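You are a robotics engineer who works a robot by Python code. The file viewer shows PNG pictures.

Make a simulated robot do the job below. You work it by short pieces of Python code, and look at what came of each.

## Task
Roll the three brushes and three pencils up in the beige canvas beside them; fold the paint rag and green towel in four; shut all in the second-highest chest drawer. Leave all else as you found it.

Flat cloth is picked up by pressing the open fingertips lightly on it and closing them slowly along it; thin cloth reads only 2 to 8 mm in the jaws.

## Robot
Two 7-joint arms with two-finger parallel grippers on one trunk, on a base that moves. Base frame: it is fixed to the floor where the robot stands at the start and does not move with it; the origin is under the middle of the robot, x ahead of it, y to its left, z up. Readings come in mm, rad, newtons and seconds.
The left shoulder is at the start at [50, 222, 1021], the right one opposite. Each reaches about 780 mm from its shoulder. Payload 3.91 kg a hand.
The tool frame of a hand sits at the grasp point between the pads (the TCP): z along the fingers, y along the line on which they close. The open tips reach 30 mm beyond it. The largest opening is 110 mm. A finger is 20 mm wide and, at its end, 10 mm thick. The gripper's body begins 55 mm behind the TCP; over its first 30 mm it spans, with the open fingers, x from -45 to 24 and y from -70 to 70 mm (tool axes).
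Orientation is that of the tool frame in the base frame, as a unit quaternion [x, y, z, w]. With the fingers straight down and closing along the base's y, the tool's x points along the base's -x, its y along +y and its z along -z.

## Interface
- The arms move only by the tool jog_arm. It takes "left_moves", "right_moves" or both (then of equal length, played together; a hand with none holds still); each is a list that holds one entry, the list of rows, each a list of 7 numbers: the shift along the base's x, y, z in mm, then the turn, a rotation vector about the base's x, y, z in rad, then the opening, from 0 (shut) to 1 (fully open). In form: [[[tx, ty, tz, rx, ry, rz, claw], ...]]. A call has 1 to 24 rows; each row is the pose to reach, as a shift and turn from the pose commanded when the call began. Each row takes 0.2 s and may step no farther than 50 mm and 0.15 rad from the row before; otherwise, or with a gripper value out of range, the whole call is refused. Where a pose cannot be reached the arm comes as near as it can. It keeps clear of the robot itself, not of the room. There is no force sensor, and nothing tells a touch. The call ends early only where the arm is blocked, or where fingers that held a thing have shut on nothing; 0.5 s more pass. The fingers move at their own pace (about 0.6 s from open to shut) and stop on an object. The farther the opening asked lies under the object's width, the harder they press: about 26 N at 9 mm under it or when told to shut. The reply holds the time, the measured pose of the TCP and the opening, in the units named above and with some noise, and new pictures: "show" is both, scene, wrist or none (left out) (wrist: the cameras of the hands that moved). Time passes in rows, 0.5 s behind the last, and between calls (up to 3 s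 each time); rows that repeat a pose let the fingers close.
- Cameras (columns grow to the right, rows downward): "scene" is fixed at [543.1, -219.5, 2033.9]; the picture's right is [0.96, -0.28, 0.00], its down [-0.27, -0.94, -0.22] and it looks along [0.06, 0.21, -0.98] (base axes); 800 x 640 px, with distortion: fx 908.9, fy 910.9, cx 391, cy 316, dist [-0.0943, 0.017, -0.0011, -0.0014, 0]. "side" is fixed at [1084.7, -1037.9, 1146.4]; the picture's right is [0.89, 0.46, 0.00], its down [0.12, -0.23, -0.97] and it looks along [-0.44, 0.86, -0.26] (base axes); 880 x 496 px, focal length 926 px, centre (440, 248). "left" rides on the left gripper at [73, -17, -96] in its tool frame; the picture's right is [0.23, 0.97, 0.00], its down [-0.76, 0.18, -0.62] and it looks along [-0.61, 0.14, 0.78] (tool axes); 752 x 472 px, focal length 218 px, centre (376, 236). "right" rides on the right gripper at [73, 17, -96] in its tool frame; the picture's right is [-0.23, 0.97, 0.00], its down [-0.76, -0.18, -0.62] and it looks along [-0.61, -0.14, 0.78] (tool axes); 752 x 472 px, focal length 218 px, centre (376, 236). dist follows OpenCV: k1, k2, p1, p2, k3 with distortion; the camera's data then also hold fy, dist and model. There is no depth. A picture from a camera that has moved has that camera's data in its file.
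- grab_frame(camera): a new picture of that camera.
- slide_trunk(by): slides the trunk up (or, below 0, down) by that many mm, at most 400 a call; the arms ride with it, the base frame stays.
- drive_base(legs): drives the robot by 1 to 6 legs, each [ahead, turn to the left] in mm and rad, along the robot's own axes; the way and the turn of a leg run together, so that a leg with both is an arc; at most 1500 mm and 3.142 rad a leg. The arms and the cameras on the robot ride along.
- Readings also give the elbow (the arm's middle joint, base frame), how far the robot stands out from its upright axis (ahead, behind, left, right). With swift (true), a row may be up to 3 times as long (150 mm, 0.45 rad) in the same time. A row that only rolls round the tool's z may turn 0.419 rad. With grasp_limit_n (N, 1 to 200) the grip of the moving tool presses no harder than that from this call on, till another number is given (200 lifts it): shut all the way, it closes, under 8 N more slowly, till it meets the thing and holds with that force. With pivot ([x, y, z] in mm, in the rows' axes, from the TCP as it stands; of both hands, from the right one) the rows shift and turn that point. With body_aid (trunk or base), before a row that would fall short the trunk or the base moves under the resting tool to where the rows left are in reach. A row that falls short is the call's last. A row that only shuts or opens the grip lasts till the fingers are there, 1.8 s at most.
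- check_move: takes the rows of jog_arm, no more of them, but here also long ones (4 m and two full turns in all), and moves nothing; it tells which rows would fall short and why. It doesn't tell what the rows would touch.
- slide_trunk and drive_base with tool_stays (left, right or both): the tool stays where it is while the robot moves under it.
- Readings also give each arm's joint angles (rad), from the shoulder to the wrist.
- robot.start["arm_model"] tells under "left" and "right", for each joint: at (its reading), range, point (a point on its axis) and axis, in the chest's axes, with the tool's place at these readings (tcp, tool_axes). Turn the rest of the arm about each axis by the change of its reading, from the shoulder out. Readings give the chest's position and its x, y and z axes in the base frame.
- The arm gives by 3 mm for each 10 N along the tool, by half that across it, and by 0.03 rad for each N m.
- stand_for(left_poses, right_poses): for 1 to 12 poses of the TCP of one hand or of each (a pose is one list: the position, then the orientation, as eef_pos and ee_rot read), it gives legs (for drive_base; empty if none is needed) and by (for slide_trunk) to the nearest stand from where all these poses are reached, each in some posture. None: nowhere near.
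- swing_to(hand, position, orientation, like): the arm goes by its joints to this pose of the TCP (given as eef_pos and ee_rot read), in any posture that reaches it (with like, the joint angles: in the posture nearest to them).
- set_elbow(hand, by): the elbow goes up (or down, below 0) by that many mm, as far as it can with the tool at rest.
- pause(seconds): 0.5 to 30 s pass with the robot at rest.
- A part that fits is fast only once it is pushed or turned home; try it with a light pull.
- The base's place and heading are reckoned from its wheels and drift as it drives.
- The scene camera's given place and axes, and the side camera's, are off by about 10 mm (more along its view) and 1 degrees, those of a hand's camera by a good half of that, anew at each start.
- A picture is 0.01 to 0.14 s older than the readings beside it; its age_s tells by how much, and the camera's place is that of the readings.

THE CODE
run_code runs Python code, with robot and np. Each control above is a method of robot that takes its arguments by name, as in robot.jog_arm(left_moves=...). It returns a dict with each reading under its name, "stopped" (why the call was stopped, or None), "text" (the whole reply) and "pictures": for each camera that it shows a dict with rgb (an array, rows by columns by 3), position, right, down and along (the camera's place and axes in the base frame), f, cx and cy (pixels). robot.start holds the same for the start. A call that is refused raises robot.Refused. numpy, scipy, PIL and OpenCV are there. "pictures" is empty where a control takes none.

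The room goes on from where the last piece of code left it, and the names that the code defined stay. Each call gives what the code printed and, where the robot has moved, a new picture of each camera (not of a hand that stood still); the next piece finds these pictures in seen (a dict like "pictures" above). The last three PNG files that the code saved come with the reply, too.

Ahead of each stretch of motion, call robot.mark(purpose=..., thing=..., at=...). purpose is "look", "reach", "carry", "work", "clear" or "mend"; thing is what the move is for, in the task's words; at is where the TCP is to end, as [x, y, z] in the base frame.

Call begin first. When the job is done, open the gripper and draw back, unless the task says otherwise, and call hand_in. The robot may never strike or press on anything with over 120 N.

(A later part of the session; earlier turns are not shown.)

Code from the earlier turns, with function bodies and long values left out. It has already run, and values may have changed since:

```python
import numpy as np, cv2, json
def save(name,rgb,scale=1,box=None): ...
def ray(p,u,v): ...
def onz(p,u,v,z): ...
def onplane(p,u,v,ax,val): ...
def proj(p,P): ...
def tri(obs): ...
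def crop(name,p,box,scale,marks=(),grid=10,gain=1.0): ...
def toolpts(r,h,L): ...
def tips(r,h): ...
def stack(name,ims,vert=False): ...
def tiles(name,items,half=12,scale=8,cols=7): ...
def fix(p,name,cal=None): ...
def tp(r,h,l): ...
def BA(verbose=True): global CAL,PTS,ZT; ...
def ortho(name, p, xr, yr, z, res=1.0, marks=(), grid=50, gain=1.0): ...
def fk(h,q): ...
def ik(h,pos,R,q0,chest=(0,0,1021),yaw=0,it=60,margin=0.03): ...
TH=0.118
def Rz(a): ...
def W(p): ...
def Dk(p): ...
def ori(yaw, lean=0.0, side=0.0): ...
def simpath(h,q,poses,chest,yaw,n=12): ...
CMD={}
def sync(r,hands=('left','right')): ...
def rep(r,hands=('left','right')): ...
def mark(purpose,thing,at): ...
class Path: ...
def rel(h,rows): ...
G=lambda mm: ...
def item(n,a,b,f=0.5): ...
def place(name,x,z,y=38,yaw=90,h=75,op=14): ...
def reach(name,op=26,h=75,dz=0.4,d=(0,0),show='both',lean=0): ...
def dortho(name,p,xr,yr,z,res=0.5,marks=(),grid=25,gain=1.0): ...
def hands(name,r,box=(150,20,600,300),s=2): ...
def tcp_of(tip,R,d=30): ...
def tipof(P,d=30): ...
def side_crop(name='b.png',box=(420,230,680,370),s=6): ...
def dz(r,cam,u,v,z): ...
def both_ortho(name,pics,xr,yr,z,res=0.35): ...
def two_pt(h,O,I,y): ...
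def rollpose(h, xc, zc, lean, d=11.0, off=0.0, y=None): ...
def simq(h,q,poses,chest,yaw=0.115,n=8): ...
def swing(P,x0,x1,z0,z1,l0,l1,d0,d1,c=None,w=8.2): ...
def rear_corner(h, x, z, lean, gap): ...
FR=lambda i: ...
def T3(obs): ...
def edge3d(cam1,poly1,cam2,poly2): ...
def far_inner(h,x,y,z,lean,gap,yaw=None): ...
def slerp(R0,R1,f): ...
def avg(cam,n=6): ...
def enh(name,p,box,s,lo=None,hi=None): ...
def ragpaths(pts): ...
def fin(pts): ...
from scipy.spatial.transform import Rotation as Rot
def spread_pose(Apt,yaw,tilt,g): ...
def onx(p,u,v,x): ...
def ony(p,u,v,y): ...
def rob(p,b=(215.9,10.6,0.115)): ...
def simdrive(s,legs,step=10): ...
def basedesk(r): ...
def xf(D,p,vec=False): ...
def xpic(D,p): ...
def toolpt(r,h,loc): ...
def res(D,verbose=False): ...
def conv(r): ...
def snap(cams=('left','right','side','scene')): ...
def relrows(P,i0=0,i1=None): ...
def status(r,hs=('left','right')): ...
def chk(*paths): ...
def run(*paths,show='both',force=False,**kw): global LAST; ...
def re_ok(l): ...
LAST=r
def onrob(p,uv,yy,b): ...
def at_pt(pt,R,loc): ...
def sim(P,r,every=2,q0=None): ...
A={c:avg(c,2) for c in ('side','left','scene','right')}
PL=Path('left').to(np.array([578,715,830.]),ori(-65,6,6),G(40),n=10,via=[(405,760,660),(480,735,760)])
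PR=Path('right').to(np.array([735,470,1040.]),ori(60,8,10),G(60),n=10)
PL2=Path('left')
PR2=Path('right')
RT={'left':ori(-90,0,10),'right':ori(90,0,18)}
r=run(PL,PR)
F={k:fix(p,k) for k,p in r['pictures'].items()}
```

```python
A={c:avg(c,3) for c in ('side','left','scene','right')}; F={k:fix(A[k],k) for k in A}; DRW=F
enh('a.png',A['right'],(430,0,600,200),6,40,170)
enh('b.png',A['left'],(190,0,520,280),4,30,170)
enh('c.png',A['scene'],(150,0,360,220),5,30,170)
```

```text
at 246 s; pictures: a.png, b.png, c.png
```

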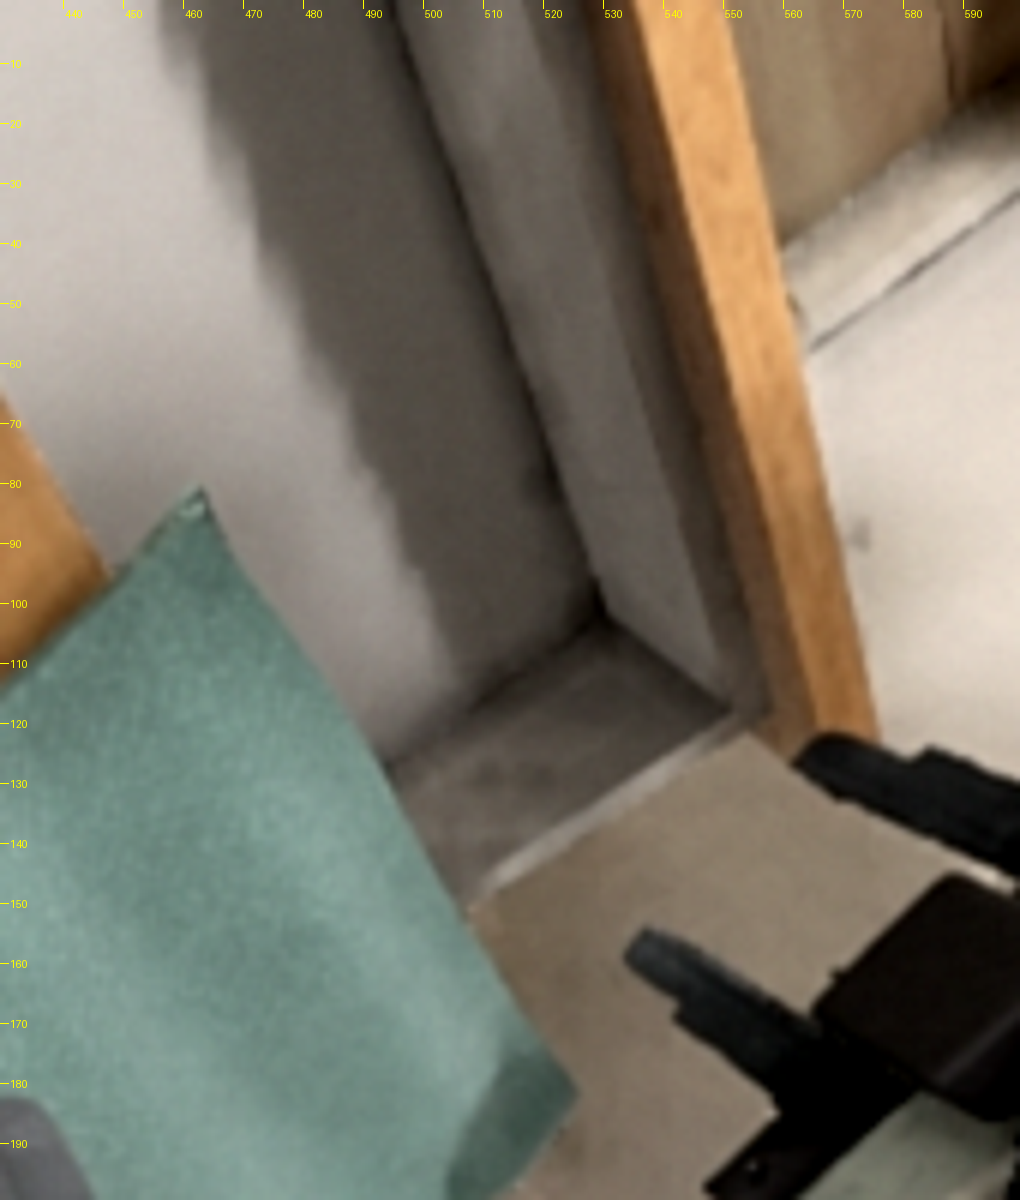

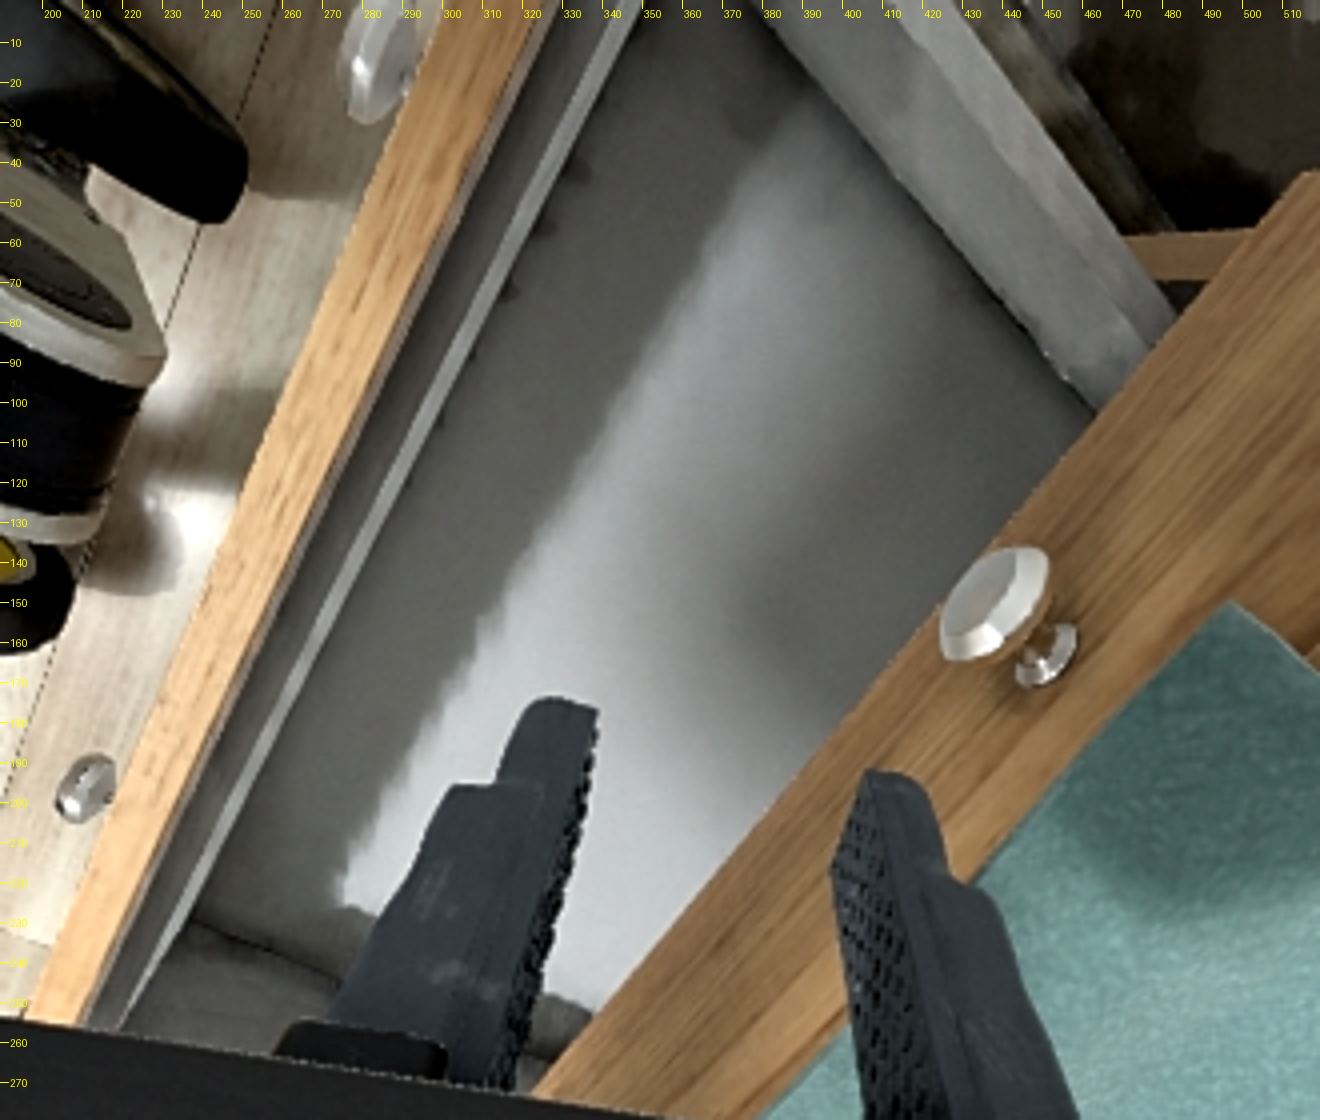

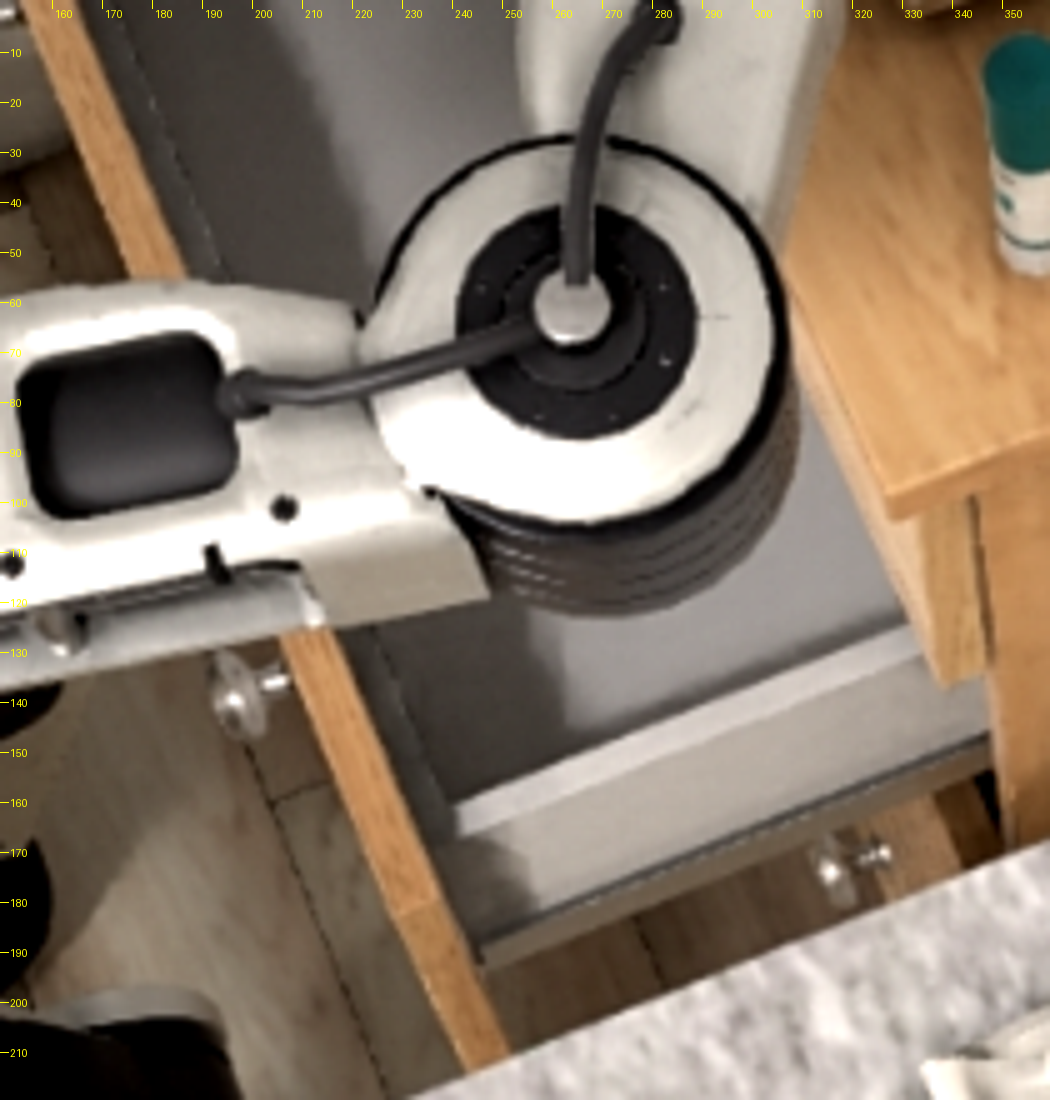

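```python
def line2(axis,obs):
    keep=[i for i in range(3) if i!=axis]; Am=[];bm=[]
    for p,uv in obs:
        o,d=ray(p,*uv); o=Dk(o)[keep]; d=Dk(d)[keep]; n=np.array([-d[1],d[0]])/np.linalg.norm(d); Am.append(n); bm.append(n@o)
    x=np.linalg.lstsq(np.array(Am),np.array(bm),rcond=None)[0]; return x.round(1),(np.array(Am)@x-bm).round(1)
Lc,Rc,Sc=F['left'],F['right'],F['scene']
print('floor-left (y,z)',line2(0,[(Lc,(380,4)),(Lc,(463,102)),(Rc,(530,101)),(Rc,(494,128))]))
print('top-left',line2(0,[(Lc,(406,0)),(Lc,(478,85)),(Rc,(551,118)),(Rc,(509,145))]))
print('floor-front (x,z)',line2(1,[(Lc,(349,3)),(Lc,(238,229)),(Rc,(494,0)),(Rc,(530,101))]))
print('top-front',line2(1,[(Lc,(343,0)),(Lc,(219,254)),(Rc,(515,0)),(Rc,(551,118))]))
print('panel top rear',line2(1,[(Lc,(324,0)),(Lc,(209,255)),(Rc,(535,0)),(Rc,(565,121))]))
for z in (560,570): print(z,Dk(onz(Sc,239,160,z)),Dk(onz(Sc,329,125,z)))
for z in (465,475,485): print(z,Dk(onz(Lc,238,229,z)),Dk(onz(Lc,273,244,z)))
print('towel near-left',T3([(Lc,498,150),(Rc,525.5,181)]))
print('towel near-right',T3([(F['side'],613.5,193),(Rc,463,81)]))
crop('a.png',A['right'],(310,70,550,290),5);crop('b.png',A['left'],(480,130,700,360),5)
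```

```text
floor-left (y,z) (array([855.2, 498.1]), array([ 0.5, -0.5,  1.7, -1.6]))
top-left (array([855.2, 597.6]), array([ 2.7, -2.7,  0. ,  0.1]))
floor-front (x,z) (array([509.1, 481.9]), array([ 2.2, -2.1, -0.8,  0.7]))
top-front (array([505.7, 573. ]), array([ 0.2, -0.2, -0.9,  0.9]))
panel top rear (array([495.4, 614.1]), array([ 1.1, -1. , -0.1,  0.1]))
560 [510.7 392.  560. ] [680.3 390.3 560. ]
570 [510.8 387.5 570. ] [679.2 385.8 570. ]
465 [510.5 359.5 465. ] [594.3 356.9 465. ]
475 [510.9 368.3 475. ] [592.9 365.7 475. ]
485 [511.4 377.  485. ] [591.5 374.5 485. ]
towel near-left (array([633.2, 786.7, 789.7]), [1.9, 1.9])
towel near-right (array([645.9, 550.2, 794.9]), [1.0, 1.0])
at 246 s; pictures: a.png, b.png
```

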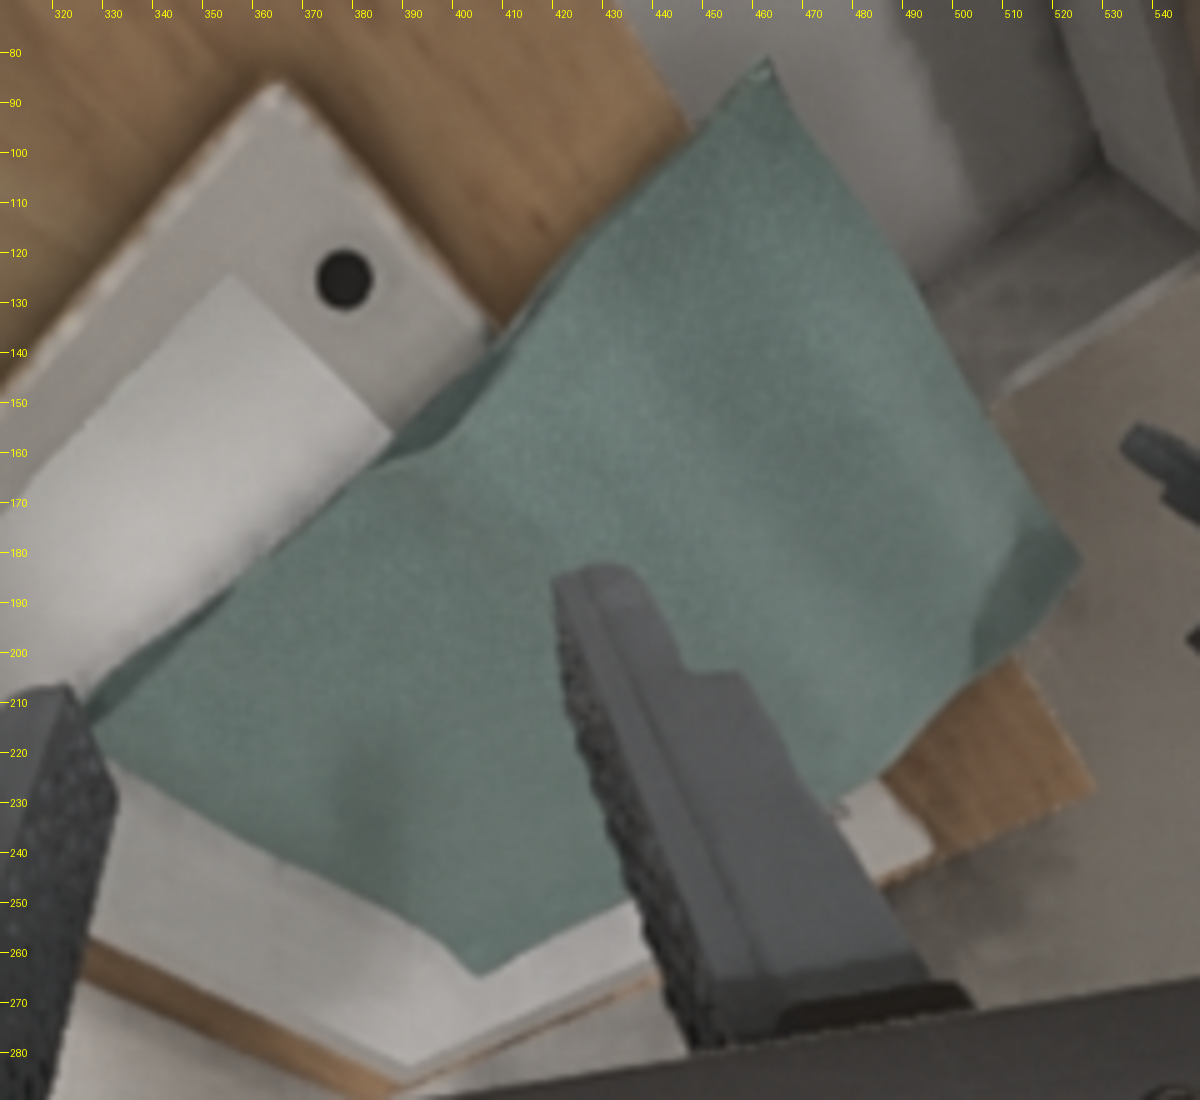

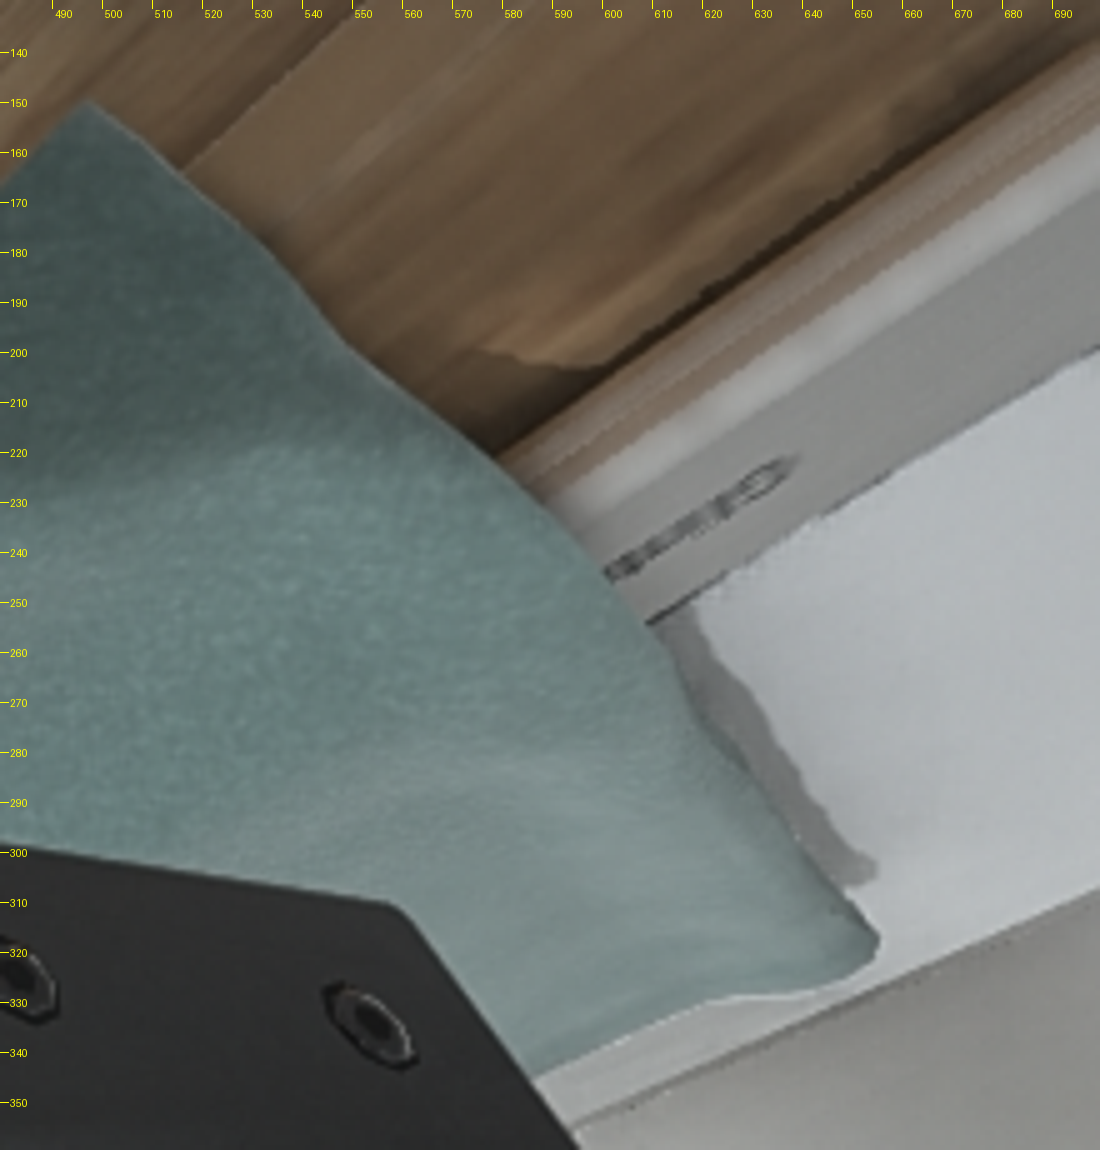

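```python
PL2=Path('left').to(tcp_of(np.array([778,752,895.]),RT['left']),RT['left'],G(64),n=8,via=[(582,718,945),(690,740,945)])
PR2=Path('right').to(tcp_of(np.array([781,574,895.]),RT['right']),RT['right'],G(64),n=8)
r=run(PL2,PR2)
A={c:avg(c,3) for c in ('side','left','right')}; F={k:fix(A[k],k) for k in A}
save('a.png',A['left']['rgb'],2,(100,0,700,300)); save('b.png',A['right']['rgb'],2,(50,0,650,300)); crop('c.png',A['side'],(600,110,810,220),6)
```

```text
check 8 rows: every row is in reach
left desk [777.5 745.9 924.6] err [-0.5 -0.9  0.1] rot 0.007 gap 64.1 q [1.57, 0.71, -1.81, 1.34, 1.49, -1.45, -0.9] elbow [ 542.  865. 1176.]
right desk [780.4 564.6 924.7] err [-0.6 -0.1  1.2] rot 0.003 gap 64.1 q [1.35, -0.17, -1.4, 0.7, 1.5, -1.31, -0.78] elbow [ 571.  309. 1121.]
t 248.5 stopped None base [244.737, 470.745, -0.033] chest z 1180.2
at 248 s; pictures: scene, right, left, side, a.png, b.png, c.png
```

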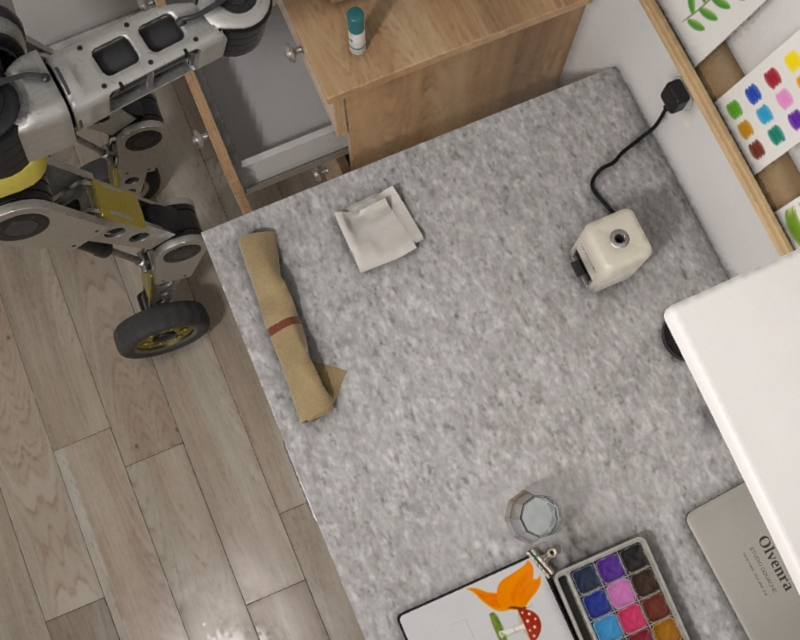

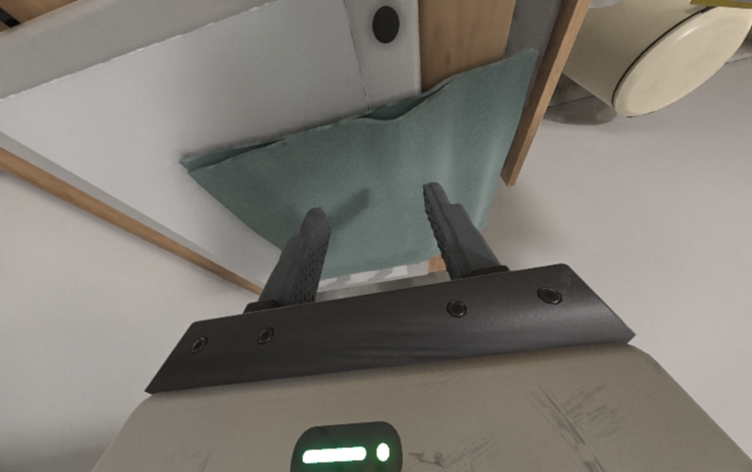

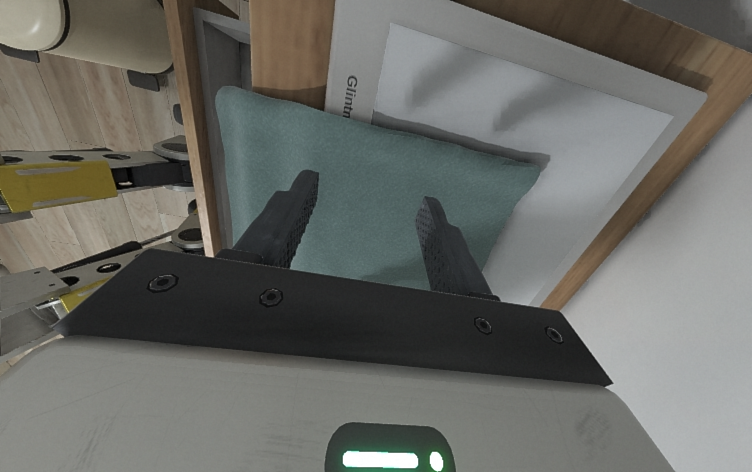

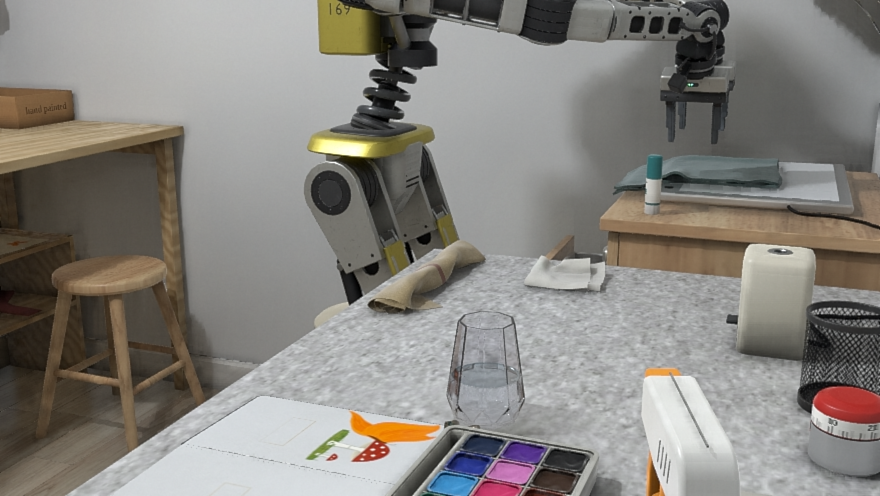

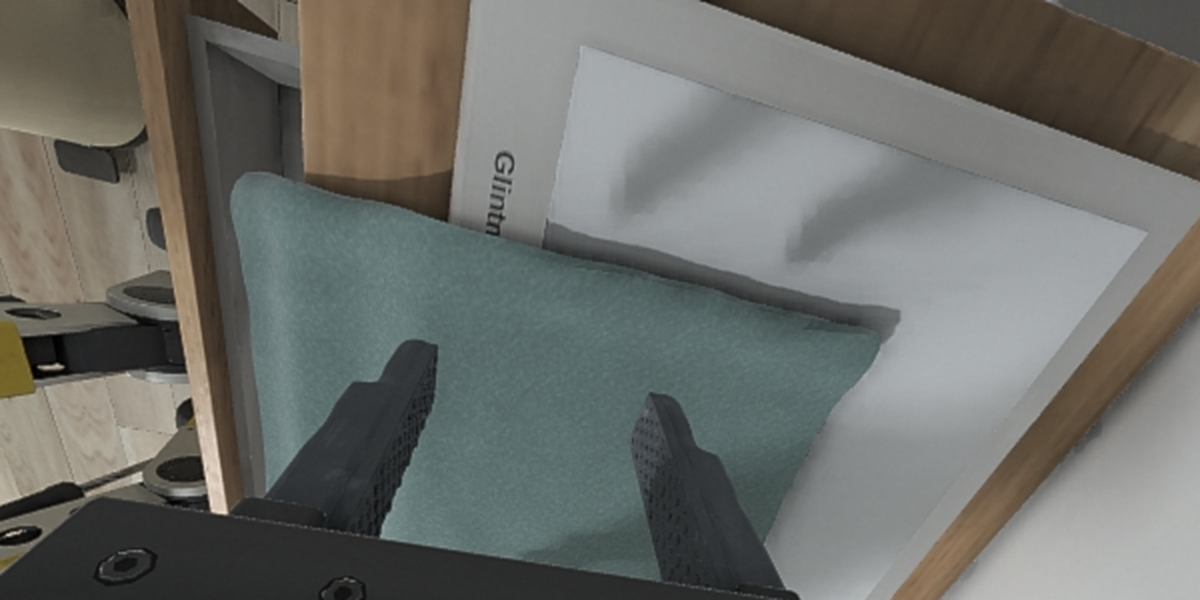

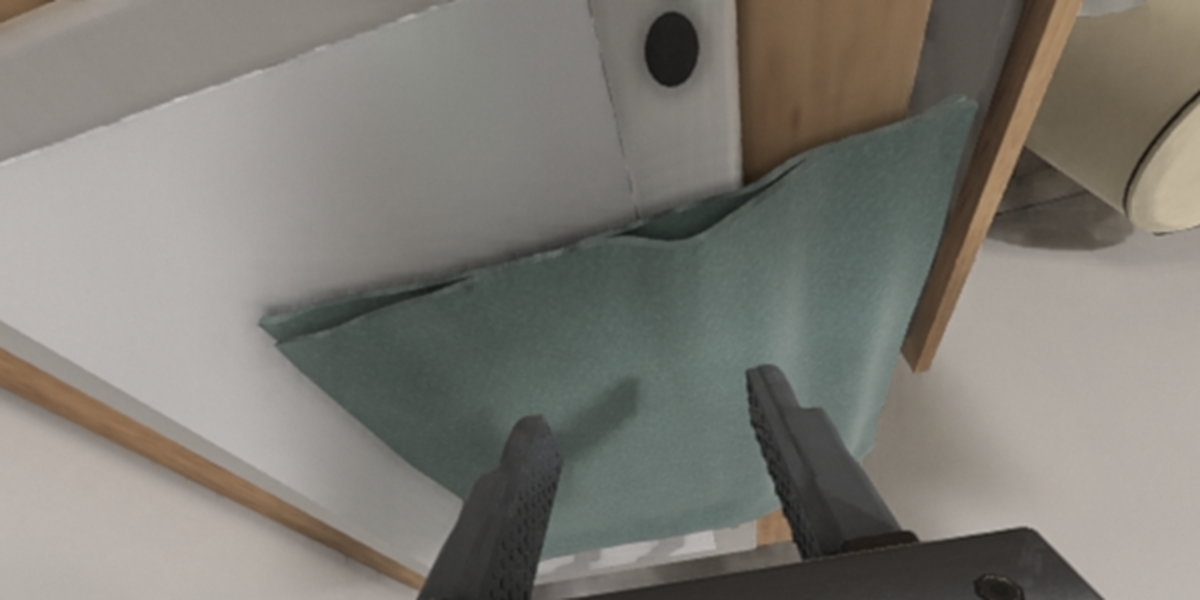

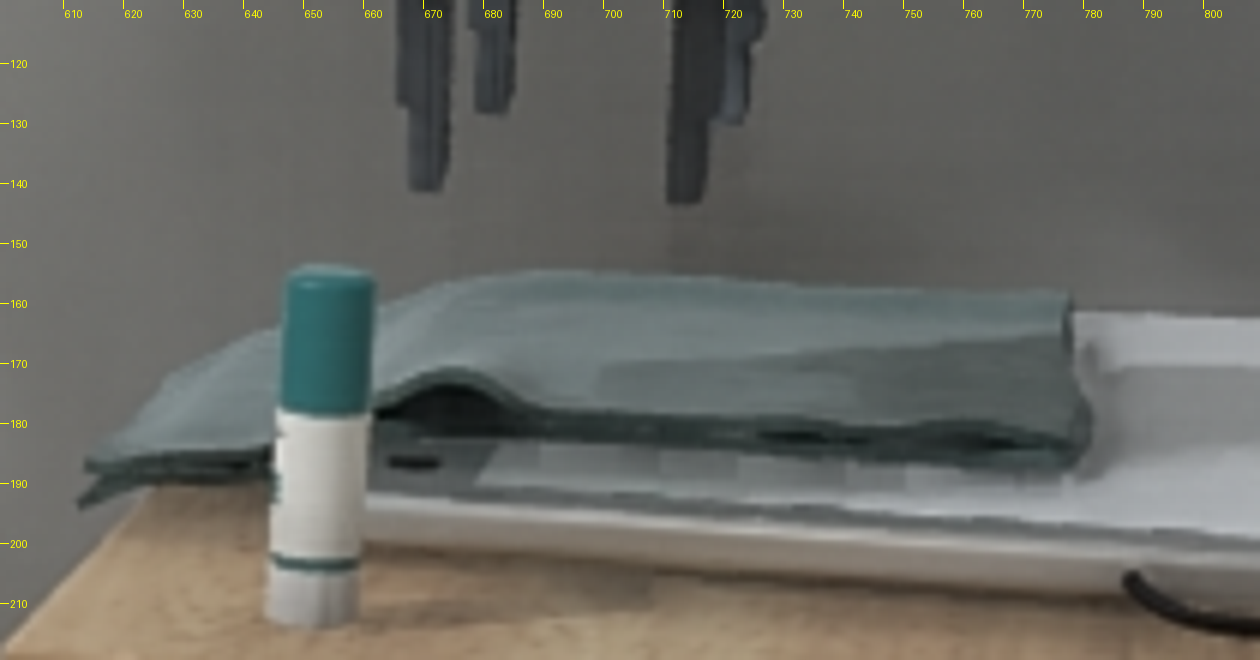

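```python
Lc2,Rc2,Sd=F['left'],F['right'],F['side']
print('far-right lower',T3([(Rc2,179.5,161),(Sd,777.5,187.5)]), Dk(onz(Rc2,179.5,161,825)))
print('far-right upper',T3([(Rc2,188,172),(Sd,779,184),(Rc,327,214)]))
print('near-right lower',T3([(Rc2,533,48),(Sd,612.5,193.5),(Rc,463,81)]))
print('near-right upper',T3([(Rc2,538,51),(Sd,613.5,186.5),(Rc,463,84)]))
print('far-left',T3([(Lc2,541,168),(Lc,655,318),(Rc,405,264)]), T3([(Lc2,541,168),(Sd,778,161)]))
print('near-left',T3([(Lc2,222,87),(Lc,498,150)]),T3([(Lc2,216,97),(Rc,525.5,181)]),T3([(Lc2,222,87),(Lc,498,150),(Rc,525.5,181)]))
print('ripple top',T3([(Rc2,392,120),(Sd,675,172)]))
for uv in [(250,93),(290,101),(325,110),(371,124),(430,138),(500,157)]: print(uv,ony(Lc2,*uv,784).round(1))
print('button',Dk(onz(Rc2,386,25,823)),'white NL',Dk(onz(Lc2,390.5,23,822.5)))
print('drawer floor corner',T3([(Lc2,240,42),(Rc,530,101)]),T3([(Lc2,203,20),(Rc,551,118)]))
```

```text
far-right lower (array([932.2, 545.6, 825.6]), [0.3, 0.3]) [933.1 546.  825. ]
far-right upper (array([931.7, 555.2, 827.9]), [1.3, 2.9, 4.1])
near-right lower (array([644.6, 549.3, 794.6]), [1.2, 0.9, 0.8])
near-right upper (array([647.2, 546.4, 807.9]), [0.4, 0.2, 0.5])
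far-left (array([926.6, 789.3, 833.8]), [0.6, 1.1, 1.5]) (array([925.7, 789.3, 833.2]), [0.4, 0.4])
near-left (array([636.5, 787.2, 788.2]), [1.1, 1.1]) (array([633.5, 777.7, 794.7]), [0.9, 0.9]) (array([634.6, 786.9, 788.1]), [2.0, 1.9, 2.7])
ripple top (array([756.5, 548.9, 841.4]), [0.4, 0.4])
(250, 93) [609.2 784.  673.8]
(290, 101) [615.6 784.  522.3]
(325, 110) [680.1 784.  502.1]
(371, 124) [775.5 784.  640. ]
(430, 138) [903.6 784.  534.1]
(500, 157) [1038.   784.   583.3]
button [751.2 504.6 823. ] white NL [771.1 852.9 822.5]
drawer floor corner (array([512. , 857.2, 491.6]), [1.1, 1.1]) (array([511.8, 857.9, 594.1]), [0.6, 0.6])
at 248 s; pictures: none, as the robot has not moved
```

```python
LO={'left':[-10,0,30],'right':[10,0,30]}
C0={'left':np.array([778,749,826.3]),'right':np.array([785,570,827.0])}
Ps=[]
for h in('left','right'):
    R=RT[h]; f=lambda d: at_pt(C0[h]+d,R,LO[h])
    P=Path(h).to(f([0,0,20]),R,G(58),n=2).to(f([0,0,5]),n=1).to(f([0,0,0]),n=1)
    P.to(f([0,-2,0]),c=0,n=8).hold(1,0)
    P.to(f([0,-2,10]),n=1).to(f([-2,-2,45]),n=2)
    Ps.append(P)
mark('reach','green towel',W(np.array([781,660,857])))
r=run(*Ps)
S=snap(('side',)); crop('a.png',S['side'],(600,100,810,220),6)
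hands('b.png',r,box=(100,20,650,300))
```

```text
check 16 rows: every row is in reach
left desk [776.4 751.2 903.3] err [ 0.4 -0.4  0.7] rot 0.004 gap 9.0 q [1.54, 0.72, -1.83, 1.33, 1.47, -1.4, -0.91] elbow [ 541.  867. 1168.]
right desk [782.6 567.8 904.4] err [-0.4 -0.4  0.8] rot 0.005 gap 9.0 q [1.31, -0.21, -1.38, 0.62, 1.46, -1.29, -0.83] elbow [ 566.  320. 1110.]
t 254.0 stopped None base [244.737, 470.745, -0.033] chest z 1179.9
at 254 s; pictures: scene, right, left, side, a.png, b.png
```

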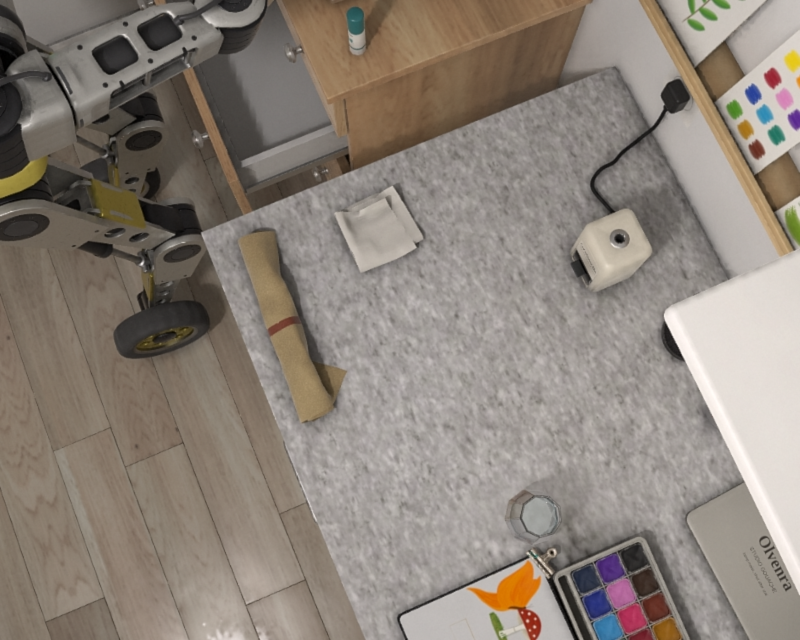

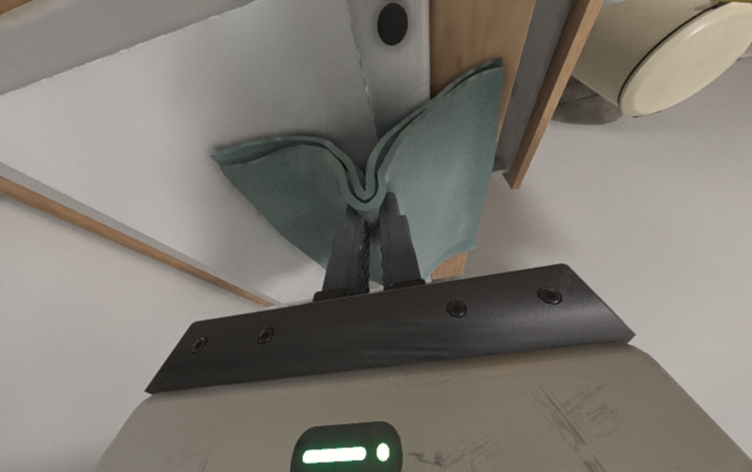

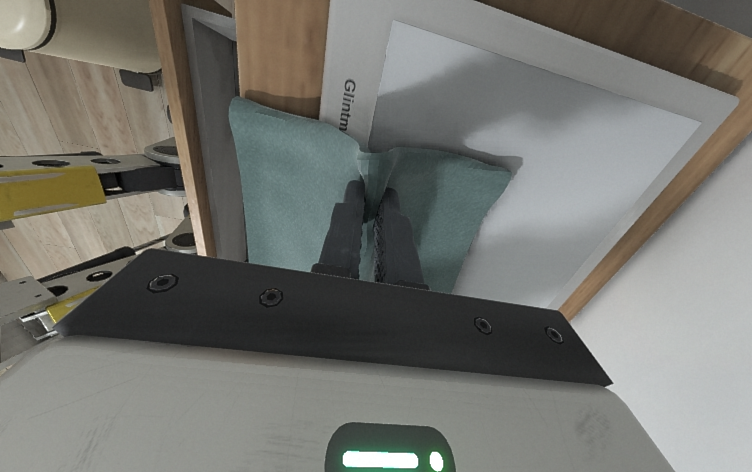

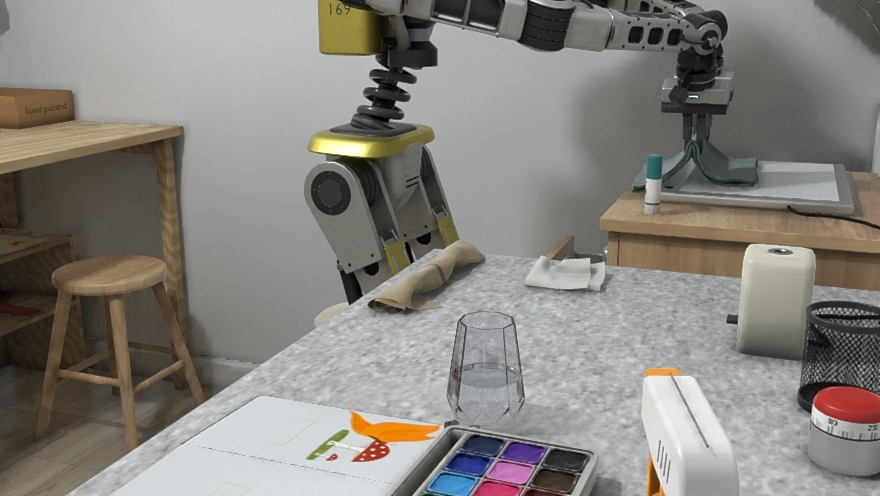

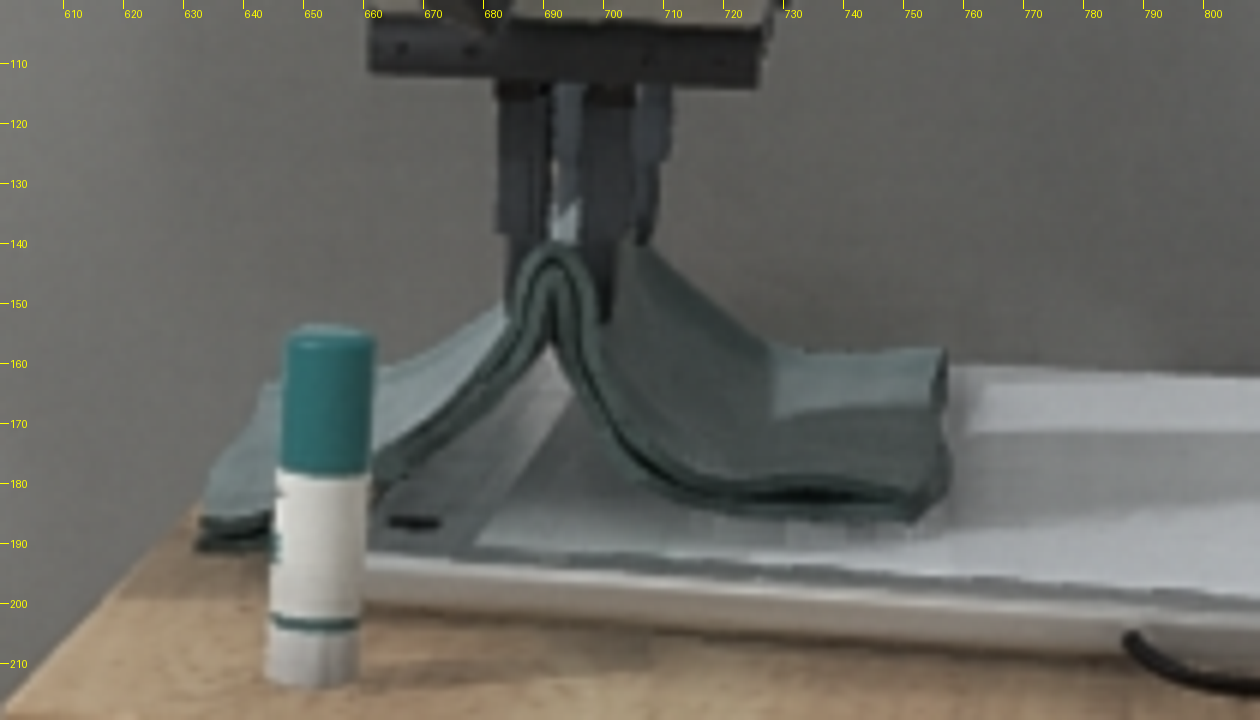

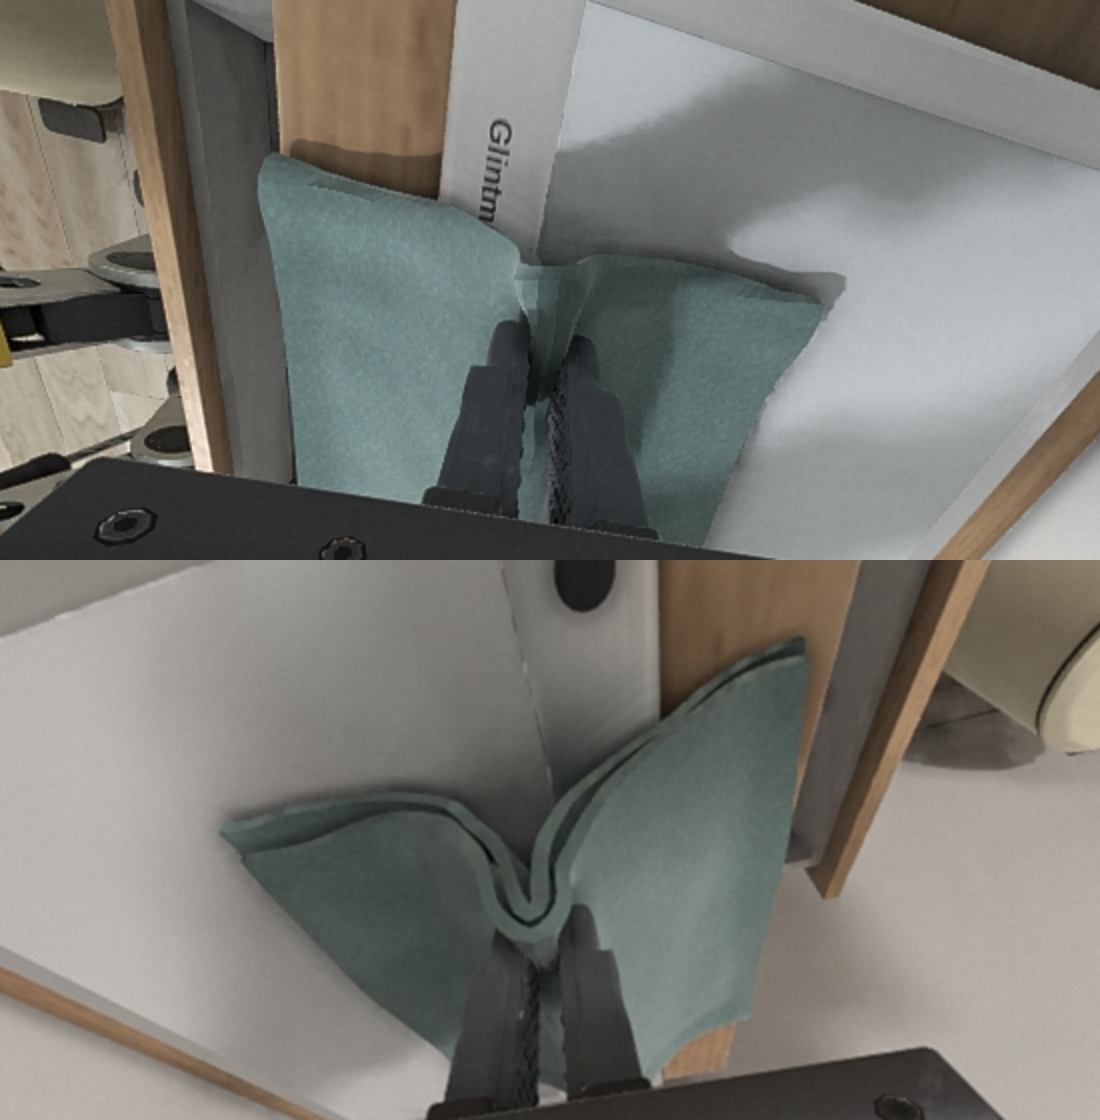

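```python
TIP0={h:tipof(Path(h)) for h in('left','right')}; print(TIP0)
SIDE={'left':10,'right':18}; YW={'left':-90,'right':90}
def towel_rows(pts,P=None):
    out=[]
    for h in('left','right'):
        Q=Path(h) if P is None else P[h]
        for (x,dy,z,l,g) in pts:
            R=ori(YW[h],l,SIDE[h]); Q.to(tcp_of(np.array([x,TIP0[h][1]+dy,z]),R),R,G(g) if g>0 else 0,n=1)
        out.append(Q)
    return out
up=[(778,0,895,0,0),(770,0,922,0,0),(752,0,947,0,0),(722,0,962,0,0),(686,2,965,0,0),(650,6,958,0,0),(618,12,940,0,0),(597,20,912,0,0),(587,30,878,0,0),(584,42,842,0,0),(583,52,812,0,0),(583,57,795,0,0)]
Ps=towel_rows(up); qq={}
for P in Ps: qq[P.h]=sim(P,r)
r2=dict(r); r2['chest position']=list(np.array(r['chest position'])-[0,0,150])
dn=[(583,57,645,0,0),(590,57,615,4,0),(615,57,585,14,0),(645,57,555,24,0),(672,57,528,32,0),(692,57,510,38,0)]
for P in towel_rows(dn):
    P.rows=P.rows[-len(dn):]; sim(P,r2,1,qq[P.h])
```

```text
{'left': array([776. , 756.8, 873. ]), 'right': array([783. , 577.5, 875.1])}
[770. 752. 952.] 0.0 [1.63, 0.76, -1.8, 1.4, 1.51, -1.5, -0.89] elbow [534.0, 877.0, 1189.0]
[722. 752. 992.] 0.1 [1.72, 0.9, -1.79, 1.66, 1.53, -1.59, -0.78] elbow [505.0, 907.0, 1206.0]
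[650. 758. 988.] 0.1 [1.75, 1.08, -1.8, 1.99, 1.51, -1.61, -0.64] elbow [462.0, 942.0, 1203.0]
[597. 772. 942.] 0.2 [1.67, 1.23, -1.87, 2.18, 1.38, -1.53, -0.57] elbow [425.0, 963.0, 1185.0]
[584. 794. 872.] 0.2 [1.52, 1.27, -1.98, 2.14, 1.2, -1.35, -0.58] elbow [414.0, 968.0, 1167.0]
[583. 809. 825.] 0.1 [1.43, 1.24, -2.03, 2.04, 1.12, -1.22, -0.59] elbow [419.0, 965.0, 1155.0]
[770. 568. 951.] 0.0 [1.37, -0.13, -1.36, 0.82, 1.47, -1.36, -0.7] elbow [574.0, 298.0, 1127.0]
[722. 568. 991.] 0.1 [1.41, -0.01, -1.35, 1.18, 1.47, -1.43, -0.45] elbow [579.0, 261.0, 1136.0]
[650. 574. 987.] 0.1 [1.37, 0.07, -1.38, 1.52, 1.42, -1.42, -0.19] elbow [577.0, 239.0, 1125.0]
[597. 588. 941.] 0.1 [1.28, 0.06, -1.48, 1.66, 1.3, -1.36, -0.02] elbow [571.0, 243.0, 1097.0]
[584. 610. 871.] 0.1 [1.17, -0.01, -1.59, 1.56, 1.18, -1.24, -0.03] elbow [558.0, 264.0, 1063.0]
[583. 625. 824.] 0.1 [1.09, -0.07, -1.65, 1.42, 1.12, -1.16, -0.07] elbow [547.0, 283.0, 1042.0]
[598. 809. 629.] 0.2 [1.31, 1.19, -2.07, 1.98, 0.86, -1.03, -0.45] elbow [428.0, 959.0, 988.0]
[608. 809. 614.] 0.1 [1.26, 1.17, -2.07, 1.95, 0.71, -0.96, -0.35] elbow [430.0, 956.0, 980.0]
[620. 809. 598.] 0.1 [1.19, 1.14, -2.07, 1.9, 0.56, -0.9, -0.26] elbow [435.0, 952.0, 969.0]
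[633. 809. 582.] 0.1 [1.13, 1.1, -2.05, 1.84, 0.4, -0.85, -0.14] elbow [438.0, 946.0, 957.0]
[656. 809. 553.] 0.1 [1.0, 1.03, -2.01, 1.69, 0.13, -0.78, 0.05] elbow [445.0, 934.0, 931.0]
[674. 810. 533.] 0.1 [0.9, 0.96, -1.96, 1.57, -0.07, -0.74, 0.2] elbow [447.0, 922.0, 909.0]
[598. 625. 628.] 0.1 [1.03, -0.1, -1.74, 1.35, 0.9, -1.05, 0.03] elbow [536.0, 289.0, 875.0]
[608. 626. 613.] 0.0 [1.0, -0.11, -1.78, 1.32, 0.77, -1.01, 0.1] elbow [531.0, 293.0, 869.0]
[620. 626. 597.] 0.0 [0.98, -0.13, -1.81, 1.26, 0.65, -0.98, 0.16] elbow [526.0, 299.0, 862.0]
[633. 626. 581.] 0.0 [0.94, -0.16, -1.85, 1.18, 0.53, -0.94, 0.23] elbow [518.0, 307.0, 854.0]
[656. 627. 552.] 0.1 [0.87, -0.23, -1.89, 0.98, 0.33, -0.86, 0.34] elbow [501.0, 327.0, 840.0]
[674. 627. 532.] 0.1 [0.8, -0.3, -1.93, 0.78, 0.17, -0.78, 0.44] elbow [483.0, 349.0, 831.0]
at 254 s; pictures: none, as the robot has not moved
```

```python
def handpts(h,tip,R):
    tcp=W(tcp_of(np.array(tip,float),R)); sy=-17 if h=='left' else 17
    c=np.array([73,sy,-96.]); rt=np.array([0.23 if h=='left' else -0.23,0.97,0]); dn=np.array([-0.76,0.18 if h=='left' else -0.18,-0.62]); al=np.array([-0.61,0.14 if h=='left' else -0.14,0.78])
    cam=np.array([Dk(tcp+R.apply(c+a*17*rt+b*15*dn+d*al)) for a in(-1,1) for b in(-1,1) for d in(2,-32)])
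    body=np.array([Dk(tcp+R.apply([x,y,z])) for x in(-45,24) for y in(-53,53) for z in(-55,-115)])
    return cam,body
for l,s in [(38,10),(38,18),(38,24),(30,10),(30,20)]:
    cam,body=handpts('left',(690,810,510),ori(-90,l,s)); i=cam[:,2].argmin()
    print(l,s,'cam low',cam[i].round(),'ymax',cam[:,1].max().round(),'body',body[body[:,0].argsort()[-4:]].round().tolist(),'zmin',body[:,2].min().round())
```

```text
38 10 cam low [591. 876. 591.] ymax 898.0 body [[642.0, 808.0, 659.0], [642.0, 740.0, 647.0], [679.0, 748.0, 600.0], [679.0, 816.0, 612.0]] zmin 536.0
38 18 cam low [591. 864. 600.] ymax 880.0 body [[642.0, 787.0, 657.0], [642.0, 722.0, 636.0], [679.0, 736.0, 591.0], [679.0, 802.0, 612.0]] zmin 529.0
38 24 cam low [591. 855. 605.] ymax 866.0 body [[642.0, 772.0, 654.0], [642.0, 709.0, 626.0], [679.0, 728.0, 583.0], [679.0, 791.0, 611.0]] zmin 523.0
30 10 cam low [601. 874. 604.] ymax 896.0 body [[663.0, 807.0, 664.0], [663.0, 739.0, 652.0], [693.0, 748.0, 601.0], [693.0, 816.0, 613.0]] zmin 549.0
30 20 cam low [601. 857. 614.] ymax 871.0 body [[663.0, 781.0, 661.0], [663.0, 716.0, 638.0], [693.0, 733.0, 589.0], [693.0, 798.0, 612.0]] zmin 539.0
at 254 s; pictures: none, as the robot has not moved
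```

```python
def towel_rows(pts):
    out=[]
    for h in('left','right'):
        Q=Path(h)
        for (x,dy,z,l,g,sl) in pts:
            R=ori(YW[h],l,sl if h=='left' else SIDE[h]); Q.to(tcp_of(np.array([x,TIP0[h][1]+dy,z]),R),R,G(g) if g>0 else 0,n=1)
        out.append(Q)
    return out
up=[(778,0,893,0,0,10),(772,0,918,0,0,10),(757,0,943,0,0,10),(731,0,960,0,0,11),(698,2,966,0,0,12),(662,6,962,0,0,13),(628,13,947,0,0,14),(602,22,923,0,0,15),(587,33,893,0,0,16),(580,44,864,0,0,17),(577,52,843,0,0,18),(576,55,835,0,0,18)]
mark('carry','green towel',W(np.array([576,720,865])))
r=run(*towel_rows(up))
S=snap(('side',)); crop('a.png',S['side'],(520,110,680,290),6)
hands('b.png',r,box=(200,20,550,300))
```

```text
check 12 rows: every row is in reach
left desk [576.  802.8 863.2] err [-0.   0.2 -0.3] rot 0.002 gap 9.0 q [1.53, 1.21, -2.04, 2.15, 1.11, -1.44, -0.48] elbow [ 429.  961. 1164.]
right desk [576.1 623.6 864.3] err [0.1 0.4 0.8] rot 0.007 gap 9.0 q [1.19, -0.06, -1.63, 1.53, 1.19, -1.2, 0.0] elbow [ 559.  277. 1066.]
t 256.9 stopped None base [244.737, 470.745, -0.033] chest z 1177.7
at 257 s; pictures: scene, right, left, side, a.png, b.png
```

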